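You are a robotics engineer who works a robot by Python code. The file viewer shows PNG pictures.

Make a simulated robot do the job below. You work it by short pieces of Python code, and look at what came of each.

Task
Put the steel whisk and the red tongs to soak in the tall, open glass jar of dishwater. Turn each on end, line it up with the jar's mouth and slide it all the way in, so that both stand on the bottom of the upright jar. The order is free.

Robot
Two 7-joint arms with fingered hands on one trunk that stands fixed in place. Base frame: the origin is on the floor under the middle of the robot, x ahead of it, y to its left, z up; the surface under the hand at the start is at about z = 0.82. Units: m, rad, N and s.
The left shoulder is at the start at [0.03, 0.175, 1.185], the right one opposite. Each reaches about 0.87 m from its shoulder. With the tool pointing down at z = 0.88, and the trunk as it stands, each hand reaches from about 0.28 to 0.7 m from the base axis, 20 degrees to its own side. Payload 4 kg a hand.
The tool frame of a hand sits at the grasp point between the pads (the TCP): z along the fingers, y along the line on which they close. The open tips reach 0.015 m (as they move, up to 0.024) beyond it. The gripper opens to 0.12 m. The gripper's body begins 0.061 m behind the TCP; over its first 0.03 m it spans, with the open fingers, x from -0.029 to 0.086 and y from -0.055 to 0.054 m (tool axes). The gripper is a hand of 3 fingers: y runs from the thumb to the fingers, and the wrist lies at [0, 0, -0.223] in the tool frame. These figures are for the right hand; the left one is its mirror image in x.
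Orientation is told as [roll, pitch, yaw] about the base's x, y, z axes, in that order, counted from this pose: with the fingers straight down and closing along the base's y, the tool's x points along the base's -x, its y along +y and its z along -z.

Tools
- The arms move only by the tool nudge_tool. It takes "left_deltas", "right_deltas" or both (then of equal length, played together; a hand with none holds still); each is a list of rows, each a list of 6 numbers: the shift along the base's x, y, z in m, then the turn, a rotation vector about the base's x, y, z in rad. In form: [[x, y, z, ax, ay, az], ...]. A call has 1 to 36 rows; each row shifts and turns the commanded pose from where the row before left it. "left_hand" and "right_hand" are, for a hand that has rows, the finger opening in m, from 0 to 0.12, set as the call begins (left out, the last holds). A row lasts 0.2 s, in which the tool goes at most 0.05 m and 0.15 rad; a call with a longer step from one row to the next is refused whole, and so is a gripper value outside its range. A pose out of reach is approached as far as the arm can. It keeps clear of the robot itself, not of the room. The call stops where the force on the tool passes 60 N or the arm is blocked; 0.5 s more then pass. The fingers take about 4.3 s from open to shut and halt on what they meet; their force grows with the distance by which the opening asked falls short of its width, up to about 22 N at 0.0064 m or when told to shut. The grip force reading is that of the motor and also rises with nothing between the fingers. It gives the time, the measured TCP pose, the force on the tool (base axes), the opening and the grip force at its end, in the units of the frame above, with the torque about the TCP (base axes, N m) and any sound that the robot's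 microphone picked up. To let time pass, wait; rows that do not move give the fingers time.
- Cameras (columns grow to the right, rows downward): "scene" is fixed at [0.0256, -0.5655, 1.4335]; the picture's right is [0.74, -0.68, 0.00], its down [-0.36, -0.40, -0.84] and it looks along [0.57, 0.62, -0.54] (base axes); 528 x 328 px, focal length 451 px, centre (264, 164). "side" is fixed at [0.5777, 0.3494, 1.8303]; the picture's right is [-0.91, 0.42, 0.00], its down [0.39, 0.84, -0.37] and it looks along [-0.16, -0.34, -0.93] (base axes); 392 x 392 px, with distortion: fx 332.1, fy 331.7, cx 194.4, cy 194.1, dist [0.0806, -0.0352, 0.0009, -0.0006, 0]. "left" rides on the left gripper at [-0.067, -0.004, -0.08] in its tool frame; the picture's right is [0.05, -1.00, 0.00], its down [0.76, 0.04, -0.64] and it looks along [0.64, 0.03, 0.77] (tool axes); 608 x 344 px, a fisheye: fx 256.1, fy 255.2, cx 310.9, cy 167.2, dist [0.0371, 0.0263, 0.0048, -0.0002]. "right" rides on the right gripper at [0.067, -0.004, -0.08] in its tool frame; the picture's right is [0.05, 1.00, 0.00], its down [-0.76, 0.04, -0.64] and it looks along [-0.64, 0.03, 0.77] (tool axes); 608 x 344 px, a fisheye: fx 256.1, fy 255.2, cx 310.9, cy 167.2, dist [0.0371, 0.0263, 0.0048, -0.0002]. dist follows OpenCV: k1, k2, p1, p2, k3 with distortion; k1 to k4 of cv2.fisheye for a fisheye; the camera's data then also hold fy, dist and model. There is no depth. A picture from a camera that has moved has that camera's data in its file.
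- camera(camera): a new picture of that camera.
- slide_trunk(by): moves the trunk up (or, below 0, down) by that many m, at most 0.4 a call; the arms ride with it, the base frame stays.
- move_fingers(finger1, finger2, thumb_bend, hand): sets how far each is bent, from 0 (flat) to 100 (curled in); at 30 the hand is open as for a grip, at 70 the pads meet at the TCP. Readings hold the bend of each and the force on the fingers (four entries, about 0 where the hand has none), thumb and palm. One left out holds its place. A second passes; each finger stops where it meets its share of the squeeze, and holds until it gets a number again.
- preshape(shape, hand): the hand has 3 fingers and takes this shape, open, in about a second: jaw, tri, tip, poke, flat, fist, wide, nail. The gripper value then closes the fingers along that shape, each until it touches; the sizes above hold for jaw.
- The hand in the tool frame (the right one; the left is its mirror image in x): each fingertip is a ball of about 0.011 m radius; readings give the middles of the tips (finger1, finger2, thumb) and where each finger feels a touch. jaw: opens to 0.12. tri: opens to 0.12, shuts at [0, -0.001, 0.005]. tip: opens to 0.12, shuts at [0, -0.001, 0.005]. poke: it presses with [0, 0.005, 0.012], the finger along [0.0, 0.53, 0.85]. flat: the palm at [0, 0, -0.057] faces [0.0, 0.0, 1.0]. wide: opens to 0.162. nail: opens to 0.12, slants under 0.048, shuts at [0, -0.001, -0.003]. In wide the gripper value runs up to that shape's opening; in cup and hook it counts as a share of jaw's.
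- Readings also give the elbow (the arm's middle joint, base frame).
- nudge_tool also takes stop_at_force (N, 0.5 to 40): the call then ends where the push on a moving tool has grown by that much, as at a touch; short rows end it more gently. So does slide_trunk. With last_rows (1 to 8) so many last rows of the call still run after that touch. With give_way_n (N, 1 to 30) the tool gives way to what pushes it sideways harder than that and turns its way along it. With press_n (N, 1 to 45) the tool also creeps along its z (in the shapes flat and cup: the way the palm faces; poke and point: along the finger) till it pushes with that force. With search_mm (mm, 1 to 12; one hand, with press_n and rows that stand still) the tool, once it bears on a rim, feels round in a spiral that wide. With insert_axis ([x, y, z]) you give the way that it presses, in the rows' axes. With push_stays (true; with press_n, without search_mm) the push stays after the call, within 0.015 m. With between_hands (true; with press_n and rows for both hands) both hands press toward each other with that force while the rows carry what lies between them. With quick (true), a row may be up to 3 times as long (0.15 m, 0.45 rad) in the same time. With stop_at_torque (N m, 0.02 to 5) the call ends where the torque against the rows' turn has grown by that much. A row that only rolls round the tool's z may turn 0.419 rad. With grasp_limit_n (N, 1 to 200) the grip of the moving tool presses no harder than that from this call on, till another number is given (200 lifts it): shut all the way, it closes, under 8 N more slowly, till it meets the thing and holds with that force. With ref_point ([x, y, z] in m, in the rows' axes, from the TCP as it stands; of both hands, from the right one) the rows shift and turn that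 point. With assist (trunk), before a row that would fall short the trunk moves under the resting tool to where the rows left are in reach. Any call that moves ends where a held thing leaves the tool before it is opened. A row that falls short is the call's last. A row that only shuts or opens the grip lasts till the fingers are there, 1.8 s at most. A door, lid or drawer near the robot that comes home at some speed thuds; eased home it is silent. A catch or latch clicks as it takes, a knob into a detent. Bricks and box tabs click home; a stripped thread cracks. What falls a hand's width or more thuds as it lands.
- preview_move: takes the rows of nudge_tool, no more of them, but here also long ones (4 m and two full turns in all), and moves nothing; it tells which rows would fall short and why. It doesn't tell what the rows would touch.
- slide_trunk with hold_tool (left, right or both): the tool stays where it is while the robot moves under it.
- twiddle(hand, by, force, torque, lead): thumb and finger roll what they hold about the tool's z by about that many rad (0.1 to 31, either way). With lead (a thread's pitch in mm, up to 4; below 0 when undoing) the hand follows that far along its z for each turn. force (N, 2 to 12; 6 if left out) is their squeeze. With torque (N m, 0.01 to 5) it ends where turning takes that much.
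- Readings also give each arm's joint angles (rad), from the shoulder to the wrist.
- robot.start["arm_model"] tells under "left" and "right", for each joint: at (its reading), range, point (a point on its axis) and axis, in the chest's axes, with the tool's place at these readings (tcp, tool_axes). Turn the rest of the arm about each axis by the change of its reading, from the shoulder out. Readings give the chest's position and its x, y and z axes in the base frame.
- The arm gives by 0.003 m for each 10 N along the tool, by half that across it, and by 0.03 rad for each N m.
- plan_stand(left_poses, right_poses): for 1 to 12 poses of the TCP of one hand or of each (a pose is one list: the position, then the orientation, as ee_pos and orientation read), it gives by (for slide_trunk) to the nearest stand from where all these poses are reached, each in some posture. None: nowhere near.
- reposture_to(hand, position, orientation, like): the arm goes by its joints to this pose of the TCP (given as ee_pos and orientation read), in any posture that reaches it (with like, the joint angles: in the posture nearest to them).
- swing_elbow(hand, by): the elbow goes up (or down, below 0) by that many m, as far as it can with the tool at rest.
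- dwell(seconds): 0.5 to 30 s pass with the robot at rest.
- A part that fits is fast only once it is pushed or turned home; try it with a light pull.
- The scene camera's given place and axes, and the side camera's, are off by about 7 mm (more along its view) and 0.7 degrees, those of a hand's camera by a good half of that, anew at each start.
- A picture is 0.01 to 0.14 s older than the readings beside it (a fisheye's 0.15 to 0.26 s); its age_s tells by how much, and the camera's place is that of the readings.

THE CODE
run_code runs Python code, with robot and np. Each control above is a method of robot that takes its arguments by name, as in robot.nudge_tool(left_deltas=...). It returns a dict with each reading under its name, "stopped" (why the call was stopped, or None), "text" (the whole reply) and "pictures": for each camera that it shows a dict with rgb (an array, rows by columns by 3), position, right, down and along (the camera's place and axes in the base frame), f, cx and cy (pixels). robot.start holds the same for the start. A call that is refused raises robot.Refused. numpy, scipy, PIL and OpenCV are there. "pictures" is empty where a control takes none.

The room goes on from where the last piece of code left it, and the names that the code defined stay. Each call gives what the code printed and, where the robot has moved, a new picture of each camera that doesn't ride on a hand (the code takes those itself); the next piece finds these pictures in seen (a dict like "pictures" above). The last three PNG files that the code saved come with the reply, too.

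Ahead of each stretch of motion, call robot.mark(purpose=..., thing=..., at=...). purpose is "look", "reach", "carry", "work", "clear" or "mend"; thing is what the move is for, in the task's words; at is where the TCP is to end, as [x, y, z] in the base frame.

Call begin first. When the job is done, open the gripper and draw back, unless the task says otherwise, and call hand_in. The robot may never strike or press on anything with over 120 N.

Request:
begin()

```text
The code runs in /workdir/runs/start0.
time: 0.0
left_ee_pos: [0.4594, 0.2353, 1.1418]
left_orientation: [0.0, 0.0, -0.001]
left_ft_force: [-0.2, 0.0, 0.6]
left_moment: [0.0, 0.0, -0.02]
left_finger_gap: 0.1198
left_finger_force: 0.0
left_shape: jaw
left_bend: [30.0, 30.0, 30.0]
left_finger forces: [0.1, 0.0, 0.1, 0.0, 0.0, 0.0]
left_fingertips: [[-0.0147, 0.0705, 0.0048], [0.0147, 0.0707, 0.0048], [0.0011, -0.0719, 0.0029]]
left_joint angles: [-0.005, 0.33, 0.01, 1.731, -0.394, 1.119, 1.768]
left_elbow: [0.1722, 0.2778, 1.4695]
right_ee_pos: [0.4954, -0.1454, 1.0809]
right_orientation: [-0.002, 0.0, 0.001]
right_ft_force: [1.5, 0.3, 0.0]
right_moment: [0.01, -0.02, 0.01]
right_finger_gap: 0.1198
right_finger_force: 0.1
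right_shape: jaw
right_bend: [30.0, 30.0, 30.0]
right_finger forces: [0.0, 0.0, 0.1, 0.0, 0.1, 0.1]
right_fingertips: [[0.0148, 0.0706, 0.0059], [-0.0146, 0.0706, 0.0057], [0.0004, -0.0724, 0.0037]]
right_joint angles: [-0.295, 0.567, -0.201, 1.679, -0.293, 0.969, -1.274]
right_elbow: [0.2318, -0.2158, 1.4505]
trunk travel left (down, up): [-0.246, 0.294]
chest position: [-0.0004, 0.0004, 1.1846]
chest axes: [[1.0, 0.0, -0.0004], [0.0, 1.0, 0.0], [0.0004, 0.0, 1.0]]
at 0 s; pictures: scene, side
```

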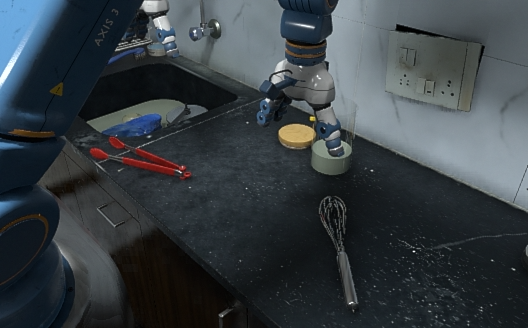

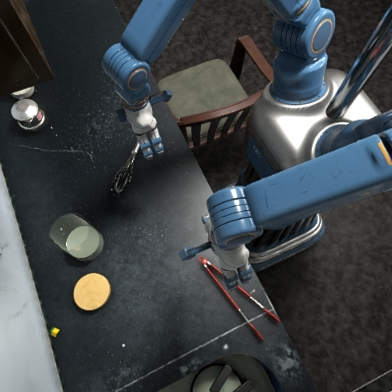

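```python
from PIL import Image
import cv2
print(robot.start.keys())
print(robot.start['arm_model'])
P={}
for c in ['scene','side','left','right']:
    r=robot.camera(camera=c)
    P[c]=r['pictures'][c]
    print(c,{k:v for k,v in P[c].items() if k!='rgb'})
def save(p,name,s=3,box=None):
    im=Image.fromarray(np.asarray(p['rgb']).astype(np.uint8))
    if box: im=im.crop(box)
    im=im.resize((int(im.width*s),int(im.height*s)),Image.LANCZOS); im.save(name)
save(P['scene'],'scene.png',3);save(P['left'],'left.png',2.5);save(P['right'],'right.png',2.5)
```

```text
dict_keys(['stopped', 'text', 'time', 'left_ee_pos', 'left_orientation', 'left_ft_force', 'left_moment', 'left_finger_gap', 'left_finger_force', 'left_shape', 'left_bend', 'left_finger forces', 'left_fingertips', 'left_joint angles', 'left_elbow', 'right_ee_pos', 'right_orientation', 'right_ft_force', 'right_moment', 'right_finger_gap', 'right_finger_force', 'right_shape', 'right_bend', 'right_finger forces', 'right_fingertips', 'right_joint angles', 'right_elbow', 'trunk travel left (down, up)', 'chest position', 'chest axes', 'pictures', 'arm_model'])
{'left': {'at': [-0.00576, 0.32934, 0.01047, 1.73172, -0.39497, 1.11858, 1.76784], 'range': [[-2.25147, 2.25147], [-1.46608, 2.05949], [-2.56563, 2.56563], [0.03491, 2.56563], [-2.86234, 2.86234], [-2.00713, 2.00713], [-3.00197, 3.00197]], 'point': [[0.0296, 0.1201, -0.1501], [0.0295, 0.175, 0.0002], [0.0618, 0.2072, 0.089], [0.1711, 0.2778, 0.2856], [0.2748, 0.2713, 0.2726], [0.4591, 0.2345, 0.1814], [0.4591, 0.2345, 0.1113]], 'axis': [[-0.0004, 0.3429, 0.9394], [0.006, 0.9394, -0.3429], [-0.323, -0.3227, -0.8897], [0.0159, 0.9381, -0.346], [-0.8823, 0.176, 0.4366], [0.1957, 0.9807, 0.0001], [-0.0004, 0.0, 1.0]], 'slides': [False, False, False, False, False, False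, False], 'tcp': [0.4592, 0.2345, -0.0412], 'tool_axes': [[-1.0, -0.0001, -0.0004], [-0.0001, 1.0, 0.0], [0.0004, 0.0, -1.0]]}, 'right': {'at': [-0.29548, 0.56671, -0.20089, 1.67988, -0.29252, 0.96866, -1.27357], 'range': [[-2.25147, 2.25147], [-1.46608, 2.05949], [-2.56563, 2.56563], [0.03491, 2.56563], [-2.86234, 2.86234], [-2.00713, 2.00713], [-3.00197, 3.00197]], 'point': [[0.0296, -0.1202, -0.1501], [0.0295, -0.175, 0.0002], [0.0808, -0.1893, 0.0847], [0.2309, -0.2143, 0.2647], [0.3301, -0.1948, 0.2375], [0.4948, -0.1444, 0.1192], [0.4948, -0.1444, 0.0492]], 'axis': [[0.0004, 0.3429, -0.9394], [-0.2913, 0.8987, 0.328], [0.5132, -0.1425, 0.8463], [-0.1243, 0.9634, 0.2376], [0.7883, 0.2413, -0.566], [-0.2928, 0.9562, -0.0002], [0.0005, 0.0, -1.0]], 'slides': [False, False, False, False, False, False, False], 'tcp': [0.4949, -0.1444, -0.1033], 'tool_axes': [[-1.0, 0.0, -0.0005], [0.0, 1.0, 0.0], [0.0005, 0.0, -1.0]]}}
scene {'position': array([ 0.0256, -0.5655,  1.4335]), 'right': array([ 0.7364, -0.6766,  0.    ]), 'down': array([-0.3649, -0.3971, -0.8421]), 'along': array([ 0.5698,  0.6201, -0.5393]), 'f': 450.6, 'cx': 264.0, 'cy': 164.0, 'age_s': 0.041}
side {'position': array([0.5777, 0.3494, 1.8303]), 'right': array([-0.9078,  0.4194,  0.    ]), 'down': array([ 0.3894,  0.843 , -0.3711]), 'along': array([-0.1556, -0.3368, -0.9286]), 'f': 332.1, 'cx': 194.4, 'cy': 194.1, 'fy': 331.7, 'dist': array([ 0.0806, -0.0352,  0.0009, -0.0006,  0.    ]), 'model': 'radial', 'age_s': 0.034}
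left {'position': array([0.5275, 0.2288, 1.2231]), 'right': array([-5.440e-02, -9.985e-01, -6.000e-04]), 'down': array([-0.7652,  0.0413,  0.6424]), 'along': array([-0.6415,  0.0354, -0.7663]), 'f': 256.1, 'cx': 310.9, 'cy': 167.2, 'fy': 255.2, 'dist': array([ 0.0371,  0.0263,  0.0048, -0.0002]), 'model': 'fisheye', 'age_s': 0.203}
right {'position': array([ 0.4289, -0.149 ,  1.1591]), 'right': array([-5.450e-02,  9.985e-01,  5.000e-04]), 'down': array([0.7644, 0.0413, 0.6433]), 'along': array([ 0.6423,  0.0355, -0.7656]), 'f': 256.1, 'cx': 310.9, 'cy': 167.2, 'fy': 255.2, 'dist': array([ 0.0371,  0.0263,  0.0048, -0.0002]), 'model': 'fisheye', 'age_s': 0.195}
at 0 s; pictures: scene.png, left.png, right.png
```

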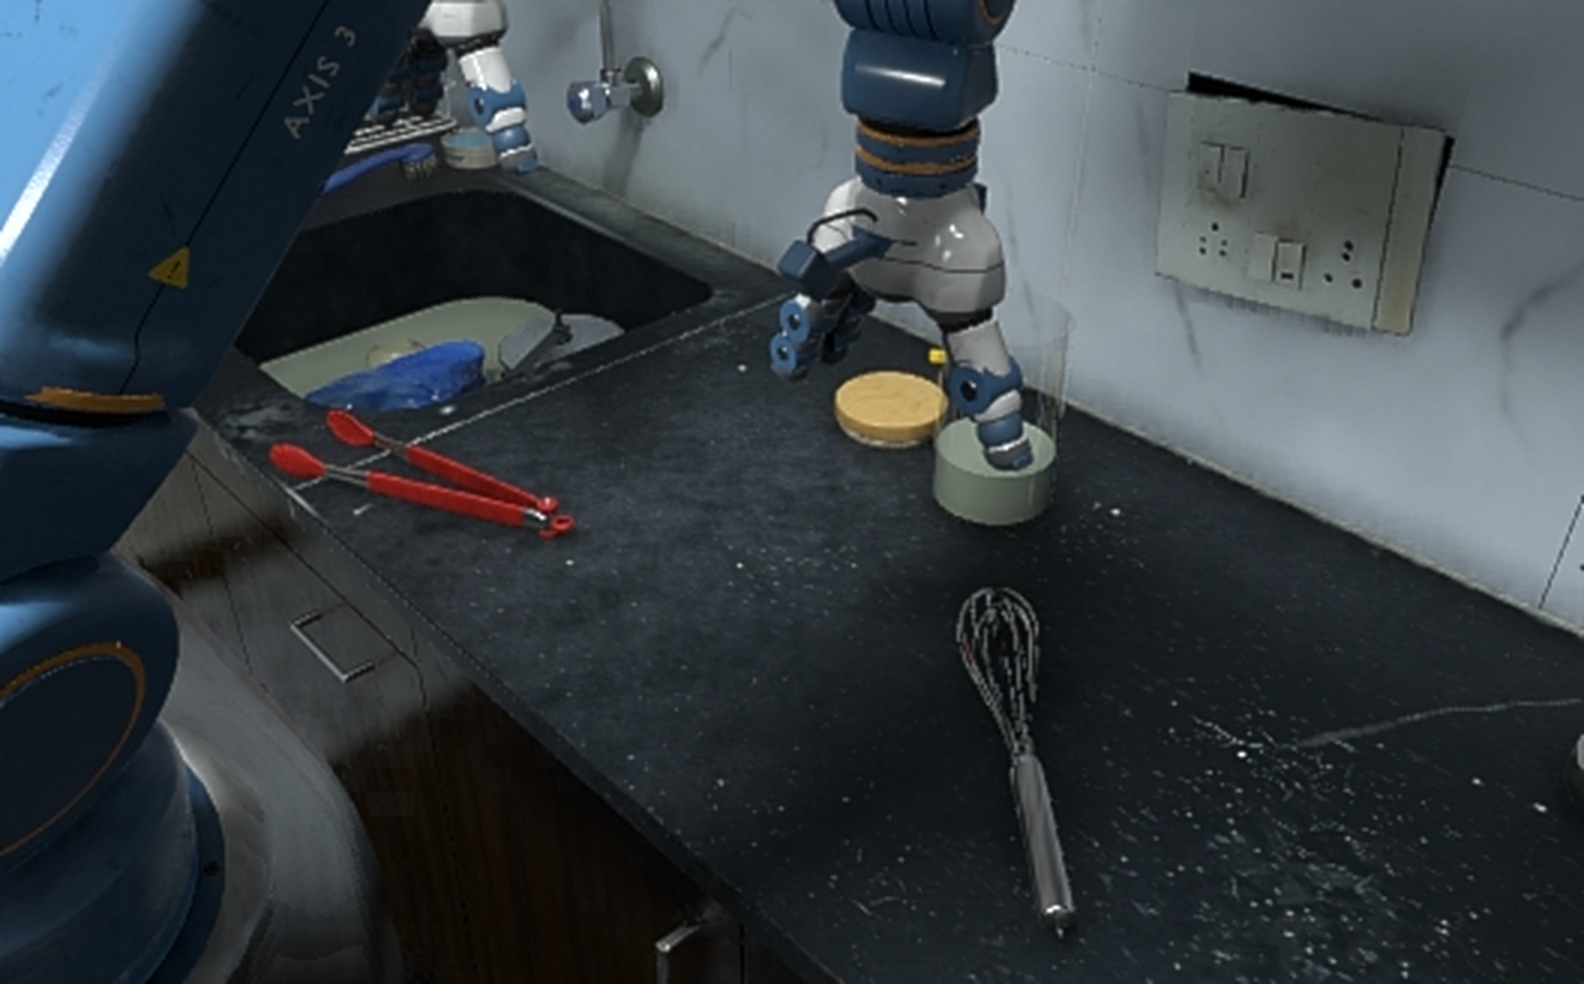

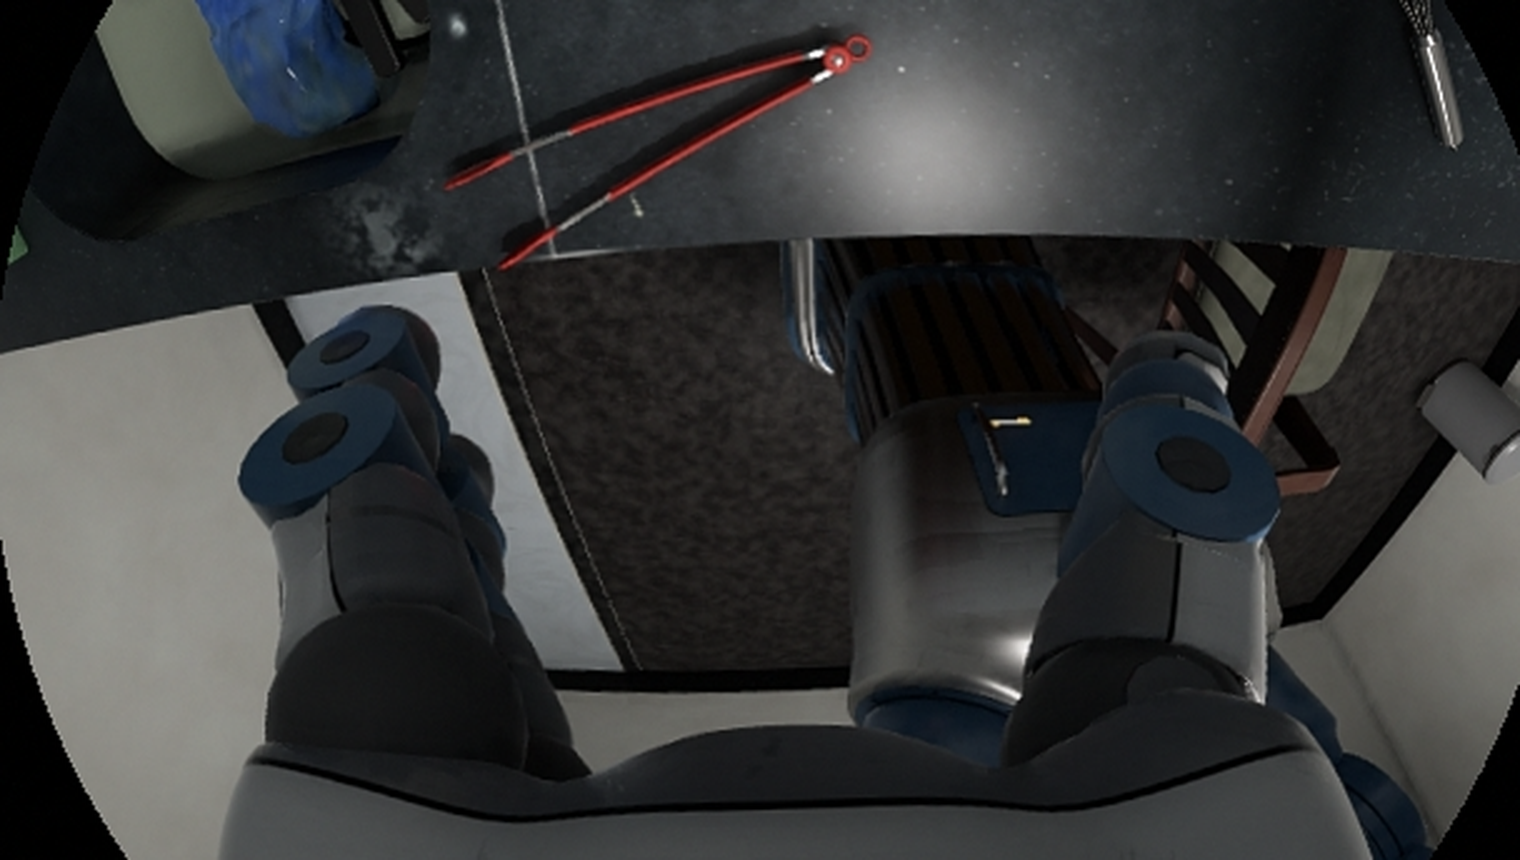

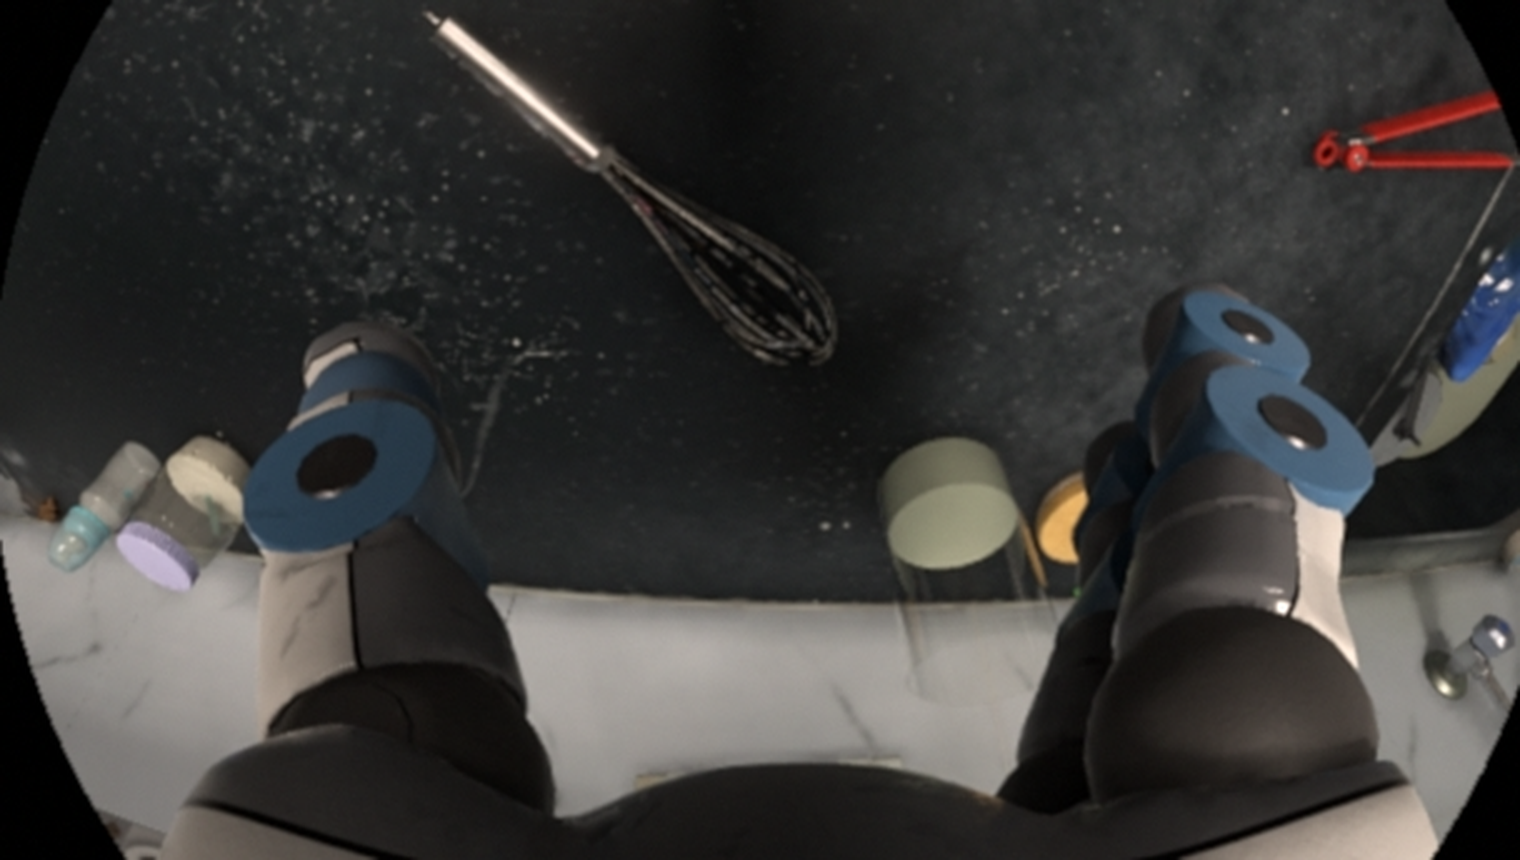

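```python
save(P['side'],'side.png',4)
def enh(p,name,box,s,gam=0.7):
    a=np.asarray(p['rgb']).astype(float)[box[1]:box[3],box[0]:box[2]]
    a=(a/255)**gam*255
    im=Image.fromarray(a.astype(np.uint8)); im=im.resize((im.width*s,im.height*s),Image.BICUBIC); im.save(name)
enh(P['side'],'sj.png',(30,195,130,295),10)
enh(P['scene'],'cj.png',(280,80,380,190),10)
```

```text
at 0 s; pictures: side.png, sj.png, cj.png
```

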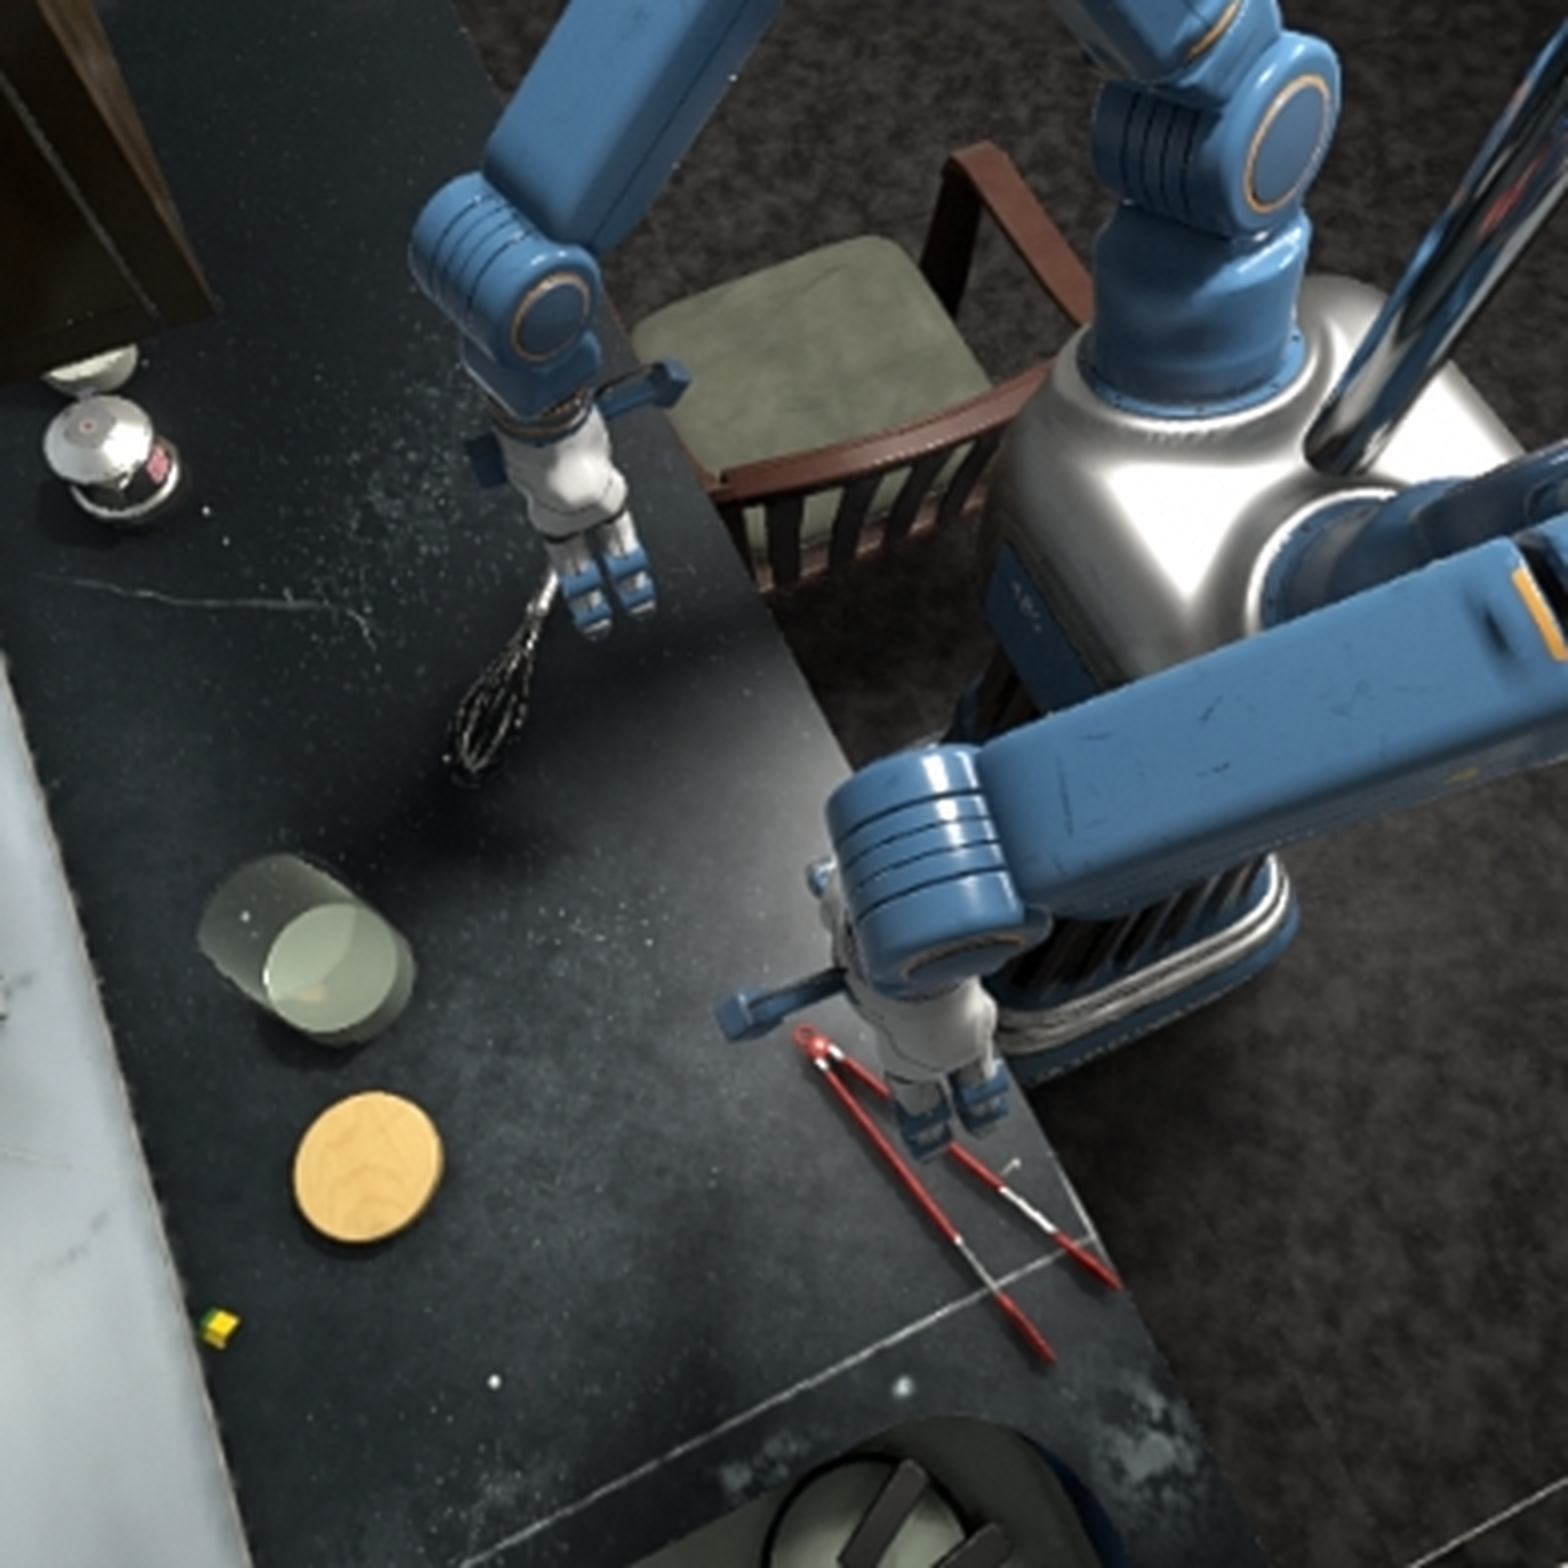

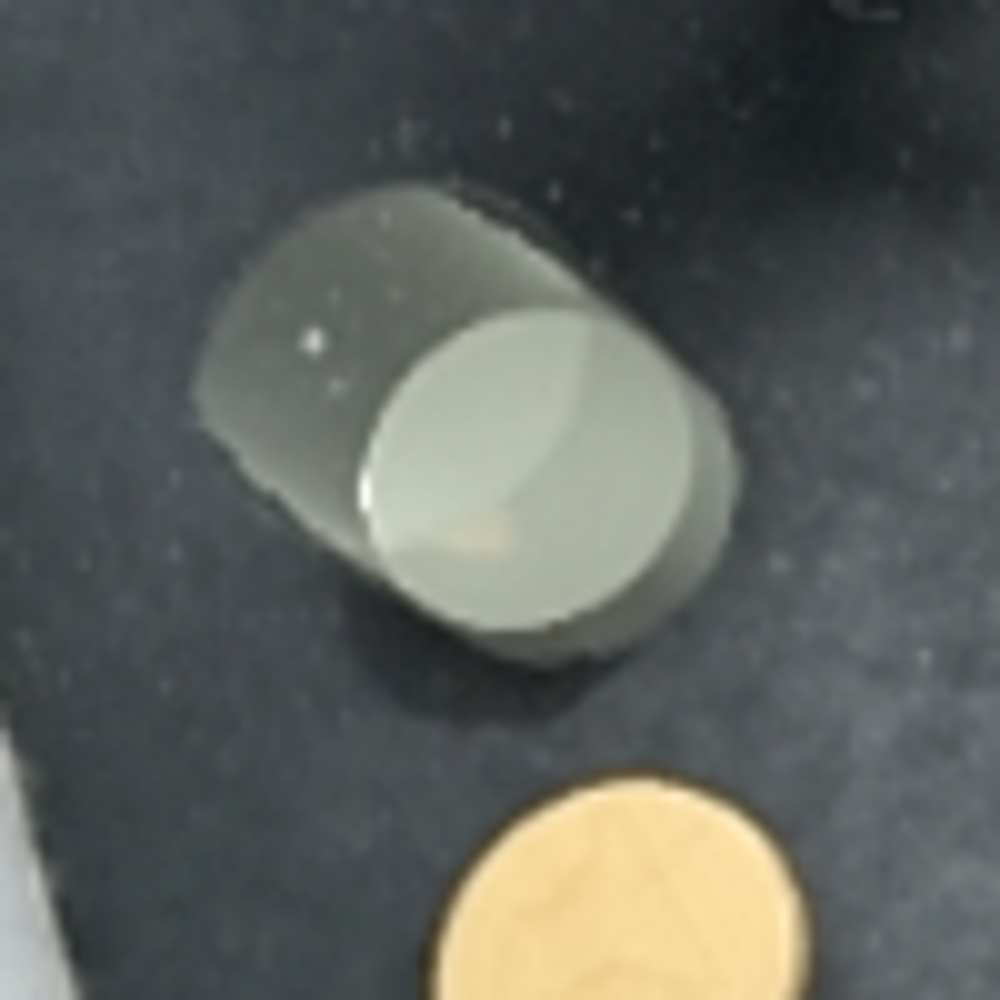

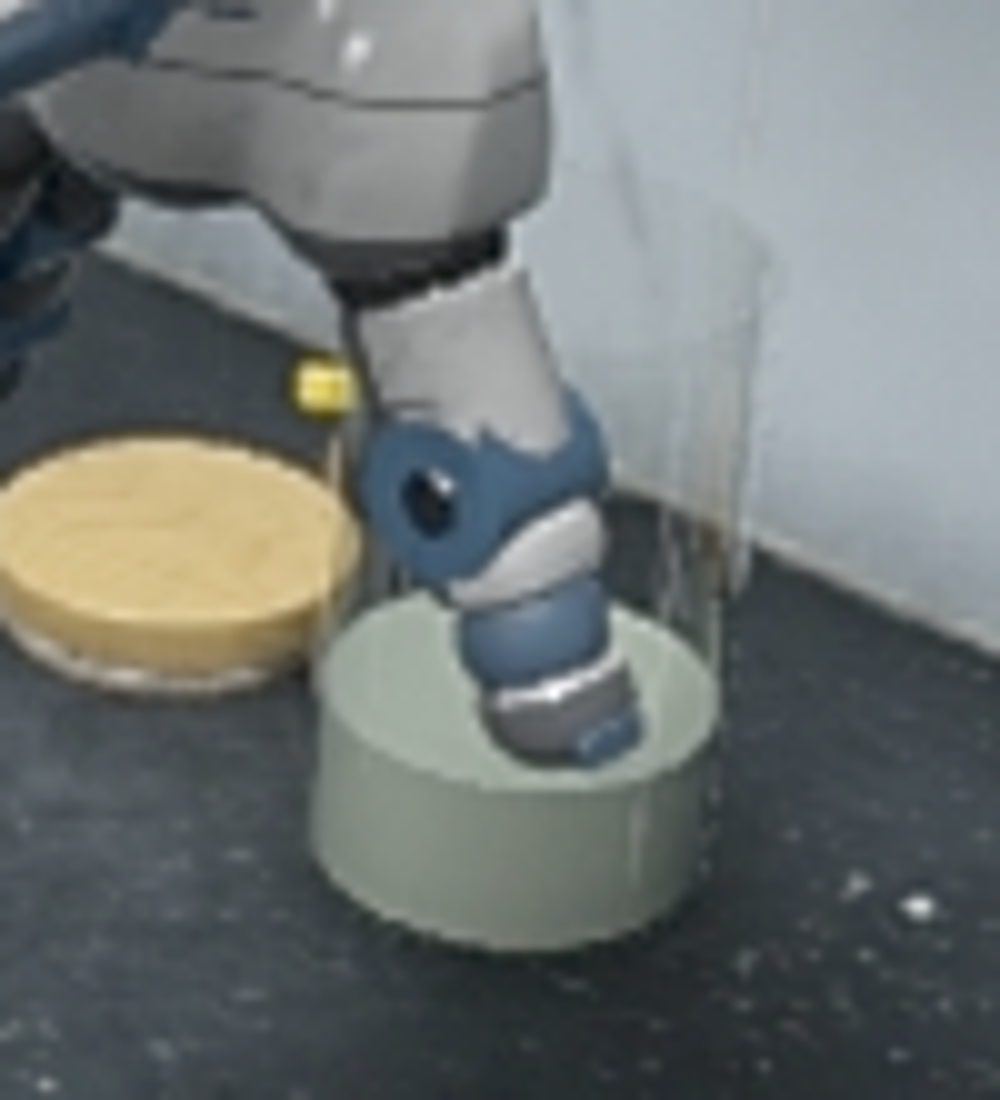

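```python
from scipy.spatial.transform import Rotation as Rot
from scipy.optimize import least_squares
np.set_printoptions(precision=4,suppress=True)
def Kof(p): return np.array([[p['f'],0,p['cx']],[0,p.get('fy',p['f']),p['cy']],[0,0,1.]])
def Rof(p): return np.array([p['right'],p['down'],p['along']]).T
def ray(p,uv):
    uv=np.array(uv,float).reshape(1,1,2)
    m=p.get('model')
    if m=='fisheye': n=cv2.fisheye.undistortPoints(uv,Kof(p),np.array(p['dist'],float)).ravel()
    elif m=='radial': n=cv2.undistortPoints(uv,Kof(p),np.array(p['dist'],float)).ravel()
    else: n=np.array([(uv[0,0,0]-p['cx'])/p['f'],(uv[0,0,1]-p['cy'])/p['f']])
    d=Rof(p)@np.array([n[0],n[1],1.]); return np.array(p['position']),d/np.linalg.norm(d)
def proj(p,X):
    X=np.array(X,float).reshape(-1,3); c=(X-p['position'])@Rof(p)
    m=p.get('model')
    if m=='fisheye':
        r=np.hypot(c[:,0],c[:,1]); th=np.arctan2(r,c[:,2]); k=p['dist']
        td=th*(1+k[0]*th**2+k[1]*th**4+k[2]*th**6+k[3]*th**8)
        return np.c_[p['f']*td*c[:,0]/r+p['cx'],p['fy']*td*c[:,1]/r+p['cy']]
    d=np.array(p['dist'],float) if m=='radial' else np.zeros(5)
    return cv2.projectPoints(c,np.zeros(3),np.zeros(3),Kof(p),d)[0].reshape(-1,2)
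def onz(p,uv,z):
    o,d=ray(p,uv); return o+d*(z-o[2])/d[2]
def tri(obs):
    A=np.zeros((3,3));b=np.zeros(3);rs=[ray(p,uv) for p,uv in obs]
    for o,d in rs:
        M=np.eye(3)-np.outer(d,d);A+=M;b+=M@o
    X=np.linalg.solve(A,b)
    return X,np.array([np.linalg.norm(np.cross(X-o,d)) for o,d in rs])
SC={'scene':3,'side':4,'left':2.5,'right':2.5}
F={
'speckA':{'scene':(1116,511),'side':(245,917),'right':(825,526)},
'speckB':{'scene':(570,562),'side':(649,942),'right':(1285,112)},
'speckC':{'scene':(741,368),'side':(494,1381)},
'speckD':{'scene':(1241,754),'side':(288,594),'right':(516,343)},
'speckE':{'scene':(739,566),'side':(531,937),'right':(1117,229)},
'speckF':{'scene':(446,410),'side':(903,1386),'left':(457,26)},
'ring':{'scene':(561,523),'side':(806,1035),'left':(858,47),'right':(1327,153)},
'pivot':{'scene':(546,502),'side':(818,1046),'left':(838,62),'right':(1357,159)},
'tipA':{'scene':(328,420),'side':(1052,1361),'left':(447,187)},
'tipB':{'scene':(270,454),'side':(1119,1286),'left':(501,267)},
'wend':{'scene':(1058,918),'right':(443,28),'left':(1453,145)},
'wneck':{'scene':(1025,762),'right':(598,158),'left':(1428,40)},
'wtip':{'scene':(992,592),'right':(822,352),'side':(462,782)},
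'water':{'scene':(996,447),'side':(331,968),'right':(951,525)},
}
for k,v in F.items():
    X,e=tri([(P[c],np.array(uv)/SC[c]-0.5) for c,uv in v.items()])
    print(k,X,e,[ (c,onz(P[c],np.array(uv)/SC[c]-0.5,0.82)[:2]) for c,uv in v.items()])
```

```text
speckA [ 0.8262 -0.0818  0.8312] [0.0099 0.0046 0.0123] [('scene', array([ 0.8516, -0.0598])), ('side', array([ 0.8337, -0.0859])), ('right', array([ 0.8251, -0.0893]))]
speckB [0.4854 0.1053 0.8725] [0.0475 0.078  0.032 ] [('scene', array([0.4784, 0.1849])), ('side', array([0.5583, 0.065 ])), ('right', array([0.4579, 0.1545]))]
speckC [0.7637 0.3066 0.8443] [0.0032 0.0032] [('scene', array([0.7907, 0.3435])), ('side', array([0.7711, 0.3036]))]
speckD [ 0.6807 -0.3097  0.8309] [0.0244 0.0431 0.026 ] [('scene', array([ 0.6755, -0.286 ])), ('side', array([ 0.7191, -0.3484])), ('right', array([ 0.6568, -0.31  ]))]
speckE [0.5812 0.0545 0.838 ] [0.0309 0.0621 0.0342] [('scene', array([0.572 , 0.0917])), ('side', array([0.6399, 0.0226])), ('right', array([0.5516, 0.063 ]))]
speckF [0.5171 0.4219 0.8417] [0.0054 0.0036 0.0045] [('scene', array([0.533 , 0.4651])), ('side', array([0.5193, 0.4244])), ('left', array([0.517 , 0.4276]))]
ring [0.4776 0.1864 0.8461] [0.009  0.0031 0.0021 0.0105] [('scene', array([0.5043, 0.2352])), ('side', array([0.4781, 0.1817])), ('left', array([0.4761, 0.1846])), ('right', array([0.4747, 0.2005]))]
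pivot [0.4735 0.199  0.86  ] [0.0098 0.0041 0.001  0.0111] [('scene', array([0.513 , 0.2698])), ('side', array([0.4734, 0.193 ])), ('left', array([0.4671, 0.1967])), ('right', array([0.4726, 0.2287]))]
tipA [0.4212 0.4489 0.8562] [0.0064 0.0038 0.0047] [('scene', array([0.4434, 0.5218])), ('side', array([0.4193, 0.453 ])), ('left', array([0.4123, 0.4648]))]
tipB [0.359  0.4275 0.8563] [0.0063 0.0022 0.0052] [('scene', array([0.3776, 0.4998])), ('side', array([0.3531, 0.4309])), ('left', array([0.3459, 0.4413]))]
wend [ 0.4575 -0.3018  0.8432] [0.0067 0.0081 0.0096] [('scene', array([ 0.483 , -0.2884])), ('right', array([ 0.4565, -0.322 ])), ('left', array([ 0.4526, -0.3173]))]
wneck [ 0.5272 -0.2228  0.8527] [0.0088 0.0106 0.0099] [('scene', array([ 0.5669, -0.1962])), ('right', array([ 0.5327, -0.2414])), ('left', array([ 0.5268, -0.2461]))]
wtip [ 0.6376 -0.1062  0.8613] [0.0076 0.0105 0.0049] [('scene', array([ 0.6909, -0.0632])), ('right', array([ 0.6557, -0.1086])), ('side', array([ 0.6445, -0.1227]))]
water [0.771  0.001  0.8757] [0.0107 0.0039 0.0123] [('scene', array([0.8583, 0.0745])), ('side', array([ 0.7864, -0.0191])), ('right', array([0.8208, 0.0164]))]
at 0 s; pictures: none, as the robot has not moved
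```

```python
enh(P['left'],'a.png',(170,0,360,120),8)
enh(P['scene'],'b.png',(80,125,200,195),12)
enh(P['right'],'c.png',(160,0,440,300),5)
```

```text
at 0 s; pictures: a.png, b.png, c.png
```

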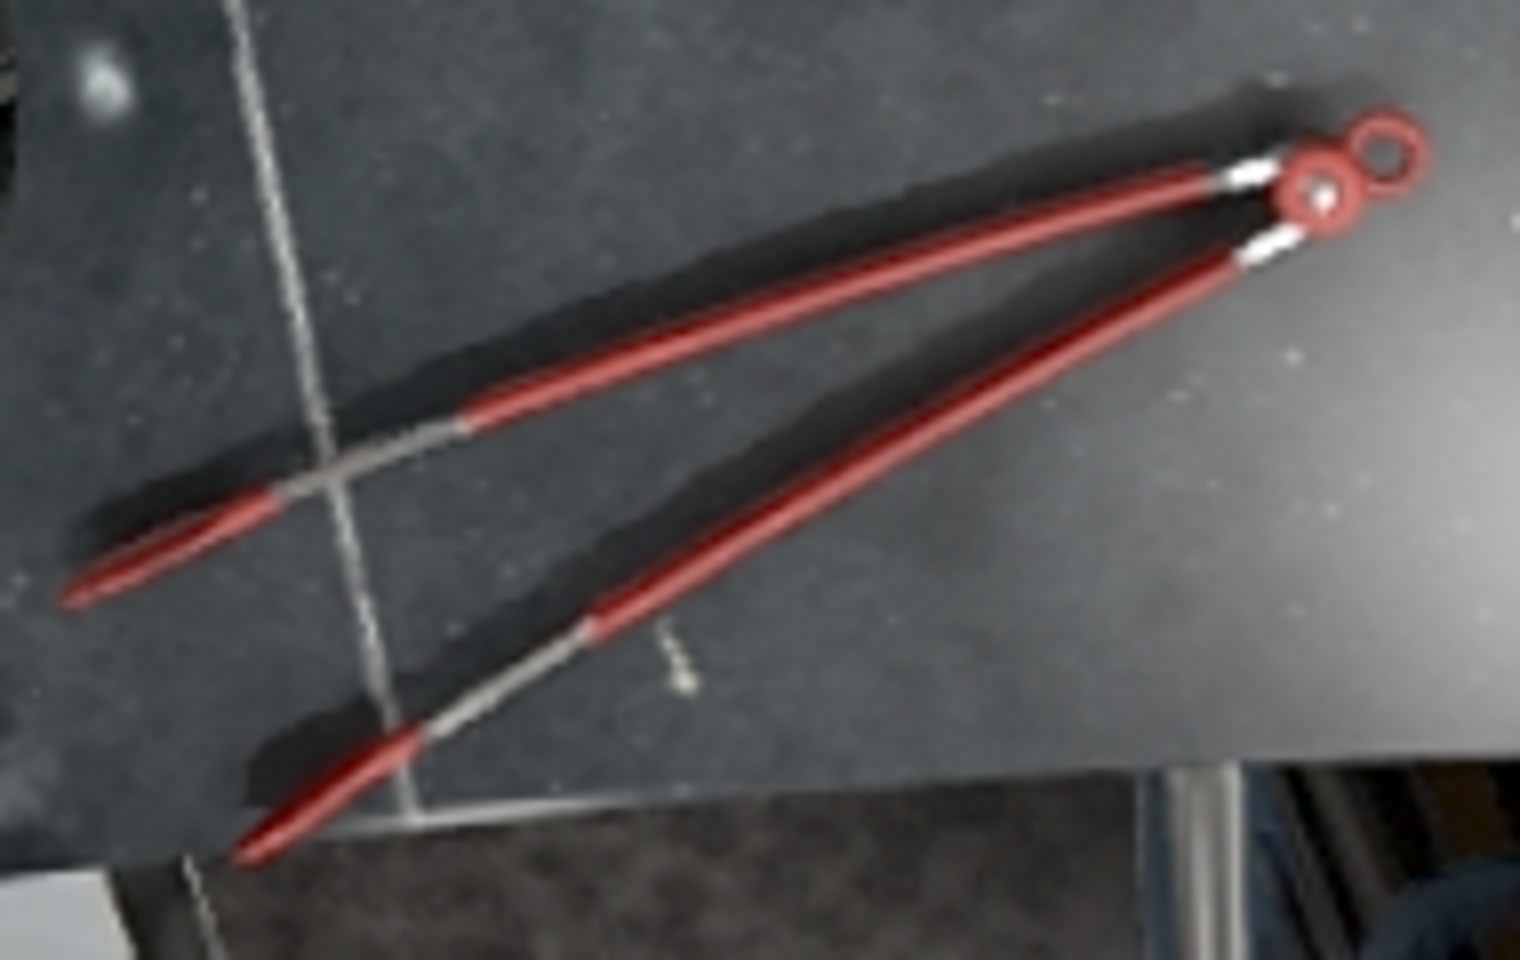

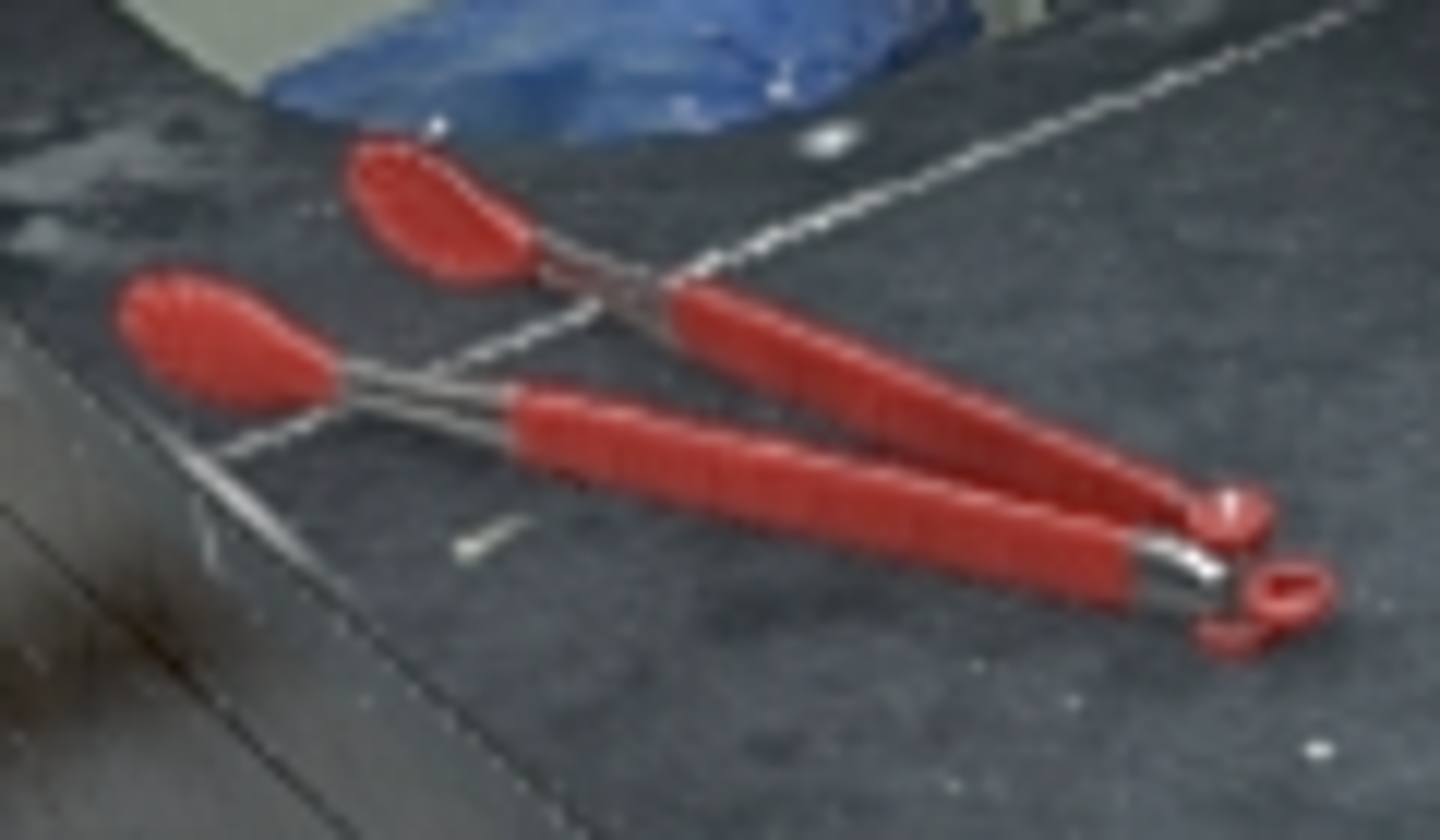

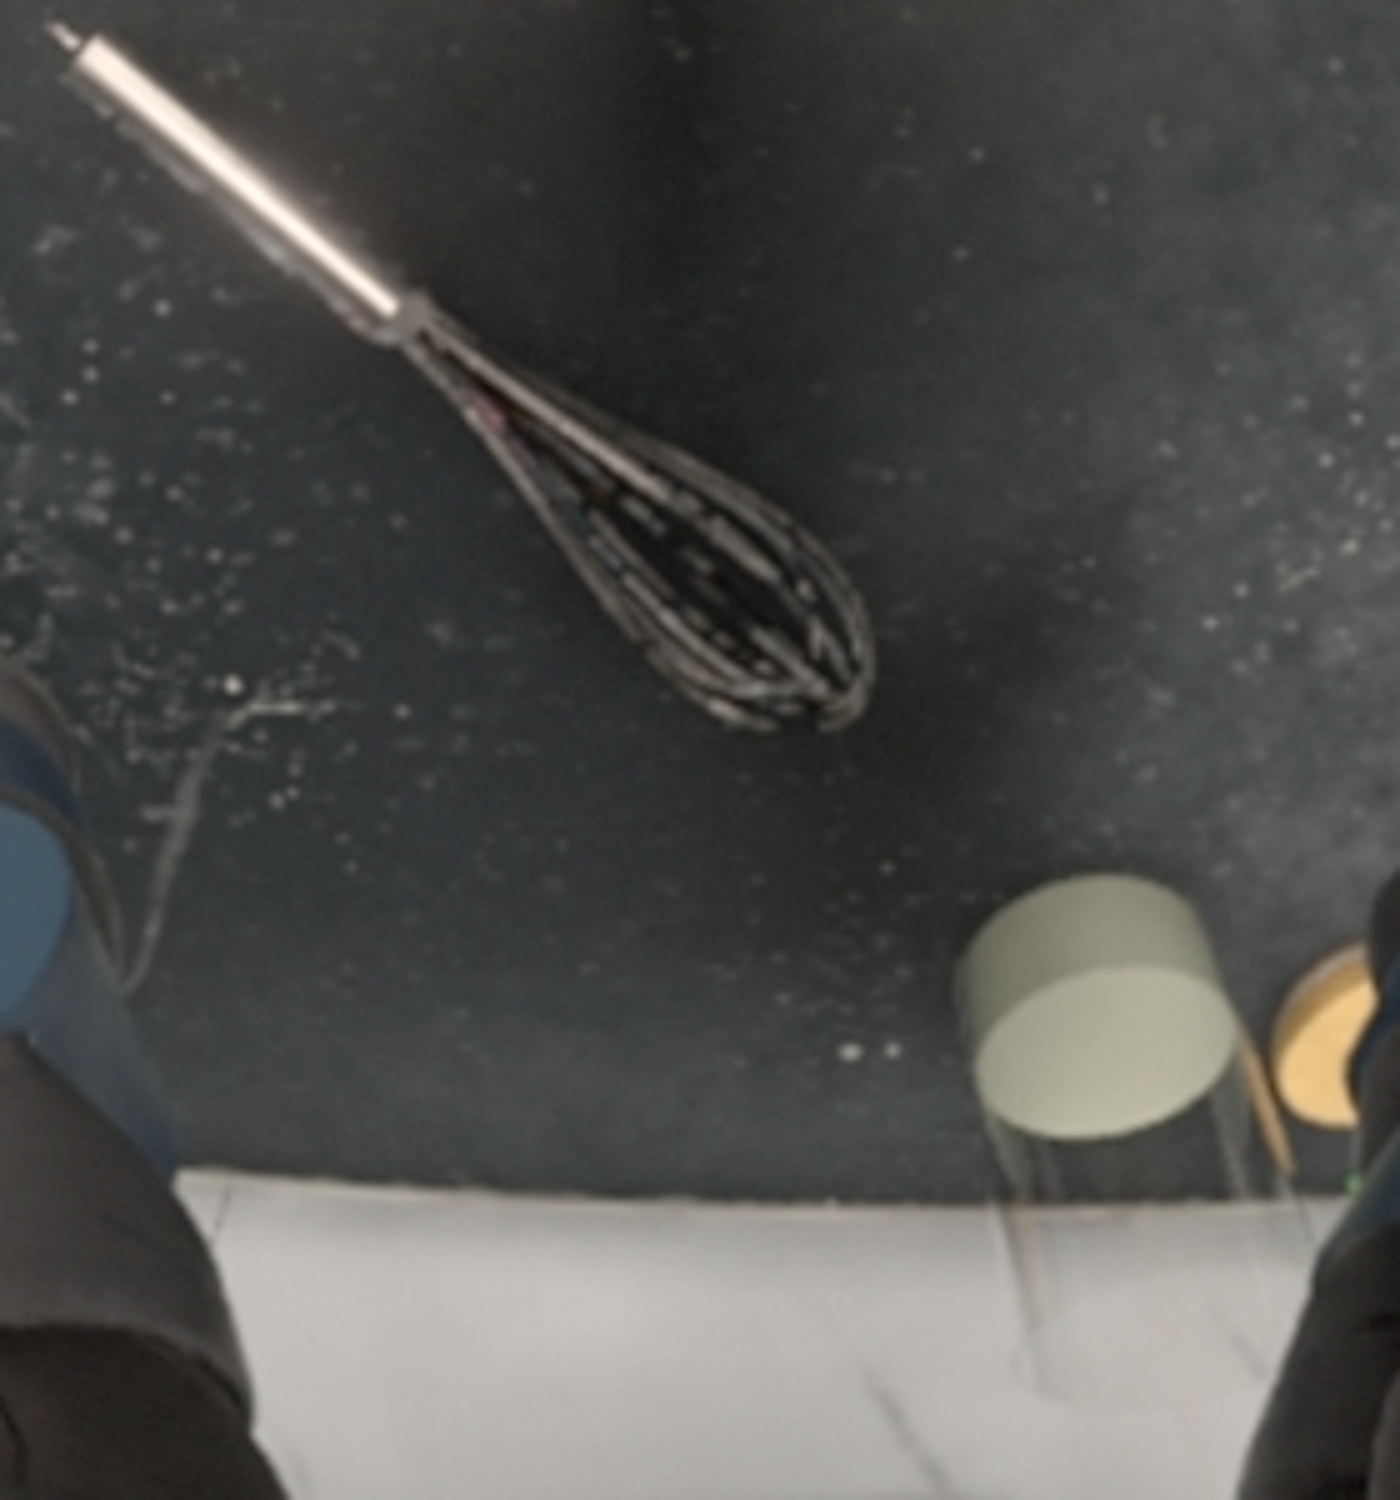

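```python
def big(c,uv): return np.array(uv)/SC[c]-0.5
def crop(uv,box,s): return np.array(uv)/s+np.array(box[:2])-0.5
La=lambda u,v:crop((u,v),(170,0),8); Sb=lambda u,v:crop((u,v),(80,125),12); Rc=lambda u,v:crop((u,v),(160,0),5)
Dj=lambda u,v:crop((u,v),(30,195),10); Sj=lambda u,v:crop((u,v),(280,80),10)
OBS={
'sA':{'scene':Sj(918,906),'side':Dj(314,341),'right':Rc(850,1052)},
'sA2':{'scene':Sj(857,885),'side':Dj(337,386),'right':Rc(893,1050)},
'sB':{'scene':Sb(1319,749),'right':big('right',(1285,112)),'left':big('left',(902,69))},
'sC':{'scene':big('scene',(741,368)),'side':big('side',(494,1381))},
'sD':{'scene':big('scene',(1241,754)),'right':Rc(233,685)},
'sE':{'scene':big('scene',(739,566)),'right':big('right',(1117,229)),'side':big('side',(649,942))},
'sF':{'scene':Sb(828,141),'side':big('side',(903,1386)),'left':La(105,86)},
'sG':{'scene':Sb(467,548),'side':big('side',(1015,1163)),'left':La(684,682)},
'sH':{'scene':Sb(200,462),'side':big('side',(1094,1239)),'left':La(414,822)},
'ring':{'scene':Sb(1290,590),'side':big('side',(806,1035)),'left':La(1387,152),'right':big('right',(1327,153))},
'pivot':{'scene':Sb(1231,508),'side':big('side',(818,1046)),'left':La(1321,194),'right':big('right',(1357,159))},
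'tipA':{'scene':Sb(352,168),'side':big('side',(1052,1361)),'left':La(62,603)},
'tipB':{'scene':Sb(120,308),'side':big('side',(1119,1286)),'left':La(236,861)},
'gA':{'scene':Sb(680,288),'side':big('side',(958,1240)),'left':La(468,422)},
'gB':{'scene':Sb(515,392),'side':big('side',(1002,1189)),'left':La(593,630)},
'wend':{'scene':big('scene',(1058,918)),'right':Rc(85,55),'left':big('left',(1453,145))},
'wneck':{'scene':big('scene',(1025,762)),'right':Rc(398,318),'left':big('left',(1428,40))},
'wtip':{'scene':big('scene',(992,597)),'right':Rc(835,700),'side':big('side',(462,782))},
'water':{'scene':Sj(520,688),'side':Dj(527,470),'right':Rc(1105,1053)},
}
SIG={'wend':2,'wneck':2,'wtip':3,'tipA':1.2,'tipB':1.2}
def adj(p,x):
    q=dict(p); R=Rof(p); R2=R@Rot.from_rotvec(x[3:6]).as_matrix()
    q['position']=np.array(p['position'])+R@x[:3]; q['right'],q['down'],q['along']=R2.T; return q
cams=['scene','side','left','right']
names=list(OBS)
X0=np.array([tri([(P[c],uv) for c,uv in OBS[n].items()])[0] for n in names])
def res(x):
    Q={c:adj(P[c],x[6*i:6*i+6]) for i,c in enumerate(cams)}
    zt=x[24]; X=x[25:].reshape(-1,3); r=[]
    for n,Xn in zip(names,X):
        for c,uv in OBS[n].items(): r+=list((proj(Q[c],Xn)[0]-uv)/SIG.get(n,0.5))
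        if n[0]=='s': r.append((Xn[2]-zt)/0.0005)
    for i,c in enumerate(cams):
        k=1 if i<2 else 0.55
        r+=list(x[6*i:6*i+3]/(np.array([0.004,0.004,0.006])*k))+list(x[6*i+3:6*i+6]/(0.008*k))
    r.append((zt-0.82)/0.01)
    return np.array(r)
s=least_squares(res,np.r_[np.zeros(24),0.82,X0.ravel()],loss='soft_l1',x_scale=0.01)
print(s.cost,s.x[:24].reshape(4,6),s.x[24])
CAL={c:s.x[6*i:6*i+6] for i,c in enumerate(cams)}
Q={c:adj(P[c],CAL[c]) for c in cams}
XX=dict(zip(names,s.x[25:].reshape(-1,3)))
for n in names: print(n,XX[n],{c:np.round(proj(Q[c],XX[n])[0]-uv,1).tolist() for c,uv in OBS[n].items()})
```

```text
11.481522601555724 [[-0.0009  0.0029 -0.0098 -0.014   0.0062 -0.001 ]
 [ 0.0005 -0.0004  0.0022  0.0025  0.002  -0.0019]
 [ 0.0007  0.0005 -0.0005 -0.0006  0.007   0.002 ]
 [ 0.0015  0.0012  0.0031 -0.004   0.0009  0.001 ]] 0.8212419561257215
sA [ 0.828  -0.087   0.8212] {'scene': [0.1, -0.0], 'side': [0.0, -0.2], 'right': [0.2, 0.0]}
sA2 [ 0.8258 -0.0701  0.8212] {'scene': [0.0, -0.4], 'side': [0.0, -0.1], 'right': [-0.0, -0.1]}
sB [0.462  0.1545 0.8213] {'scene': [-0.0, 0.1], 'right': [-0.1, 0.0], 'left': [-0.1, 0.0]}
sC [0.7655 0.3025 0.8213] {'scene': [0.3, 0.1], 'side': [0.3, 0.1]}
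sD [ 0.6591 -0.3064  0.8212] {'scene': [-0.0, -0.0], 'right': [-0.0, -0.0]}
sE [0.5549 0.0638 0.8213] {'scene': [0.0, -0.1], 'right': [-0.0, -0.2], 'side': [-0.2, 0.1]}
sF [0.5152 0.4226 0.8213] {'scene': [0.1, -0.1], 'side': [0.1, 0.3], 'left': [0.2, 0.1]}
sG [0.3753 0.3269 0.8213] {'scene': [0.1, 0.0], 'side': [0.1, 0.1], 'left': [0.0, 0.0]}
sH [0.3493 0.3937 0.8212] {'scene': [-0.3, 0.0], 'side': [-0.1, -0.4], 'left': [-0.2, -0.2]}
ring [0.4767 0.1829 0.8377] {'scene': [-0.0, -0.2], 'side': [-0.2, 0.2], 'left': [-0.0, 0.6], 'right': [-0.3, 0.1]}
pivot [0.4725 0.1957 0.8511] {'scene': [-0.3, 0.3], 'side': [0.0, -0.0], 'left': [0.1, -0.3], 'right': [0.2, 0.0]}
tipA [0.417  0.4496 0.8417] {'scene': [0.3, -0.3], 'side': [0.7, 0.2], 'left': [0.4, -0.1]}
tipB [0.3535 0.4276 0.8418] {'scene': [0.2, -0.1], 'side': [0.3, 0.2], 'left': [0.2, 0.0]}
gA [0.4413 0.3551 0.8428] {'scene': [-0.5, -0.0], 'side': [-0.3, -0.0], 'left': [0.0, -0.1]}
gB [0.3966 0.3382 0.8439] {'scene': [0.3, 0.1], 'side': [-0.0, -0.2], 'left': [-0.2, 0.1]}
wend [ 0.4586 -0.3122  0.8334] {'scene': [-0.9, 0.5], 'right': [0.1, -0.4], 'left': [1.7, -1.2]}
wneck [ 0.5295 -0.2311  0.8434] {'scene': [-0.5, 1.0], 'right': [0.7, -0.2], 'left': [2.1, -0.5]}
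wtip [ 0.6396 -0.1125  0.8472] {'scene': [-0.1, 0.0], 'right': [0.1, -0.1], 'side': [-0.4, -0.2]}
water [ 0.7722 -0.0029  0.8675] {'scene': [0.0, 0.3], 'side': [0.1, -0.0], 'right': [0.1, 0.2]}
at 0 s; pictures: none, as the robot has not moved
```

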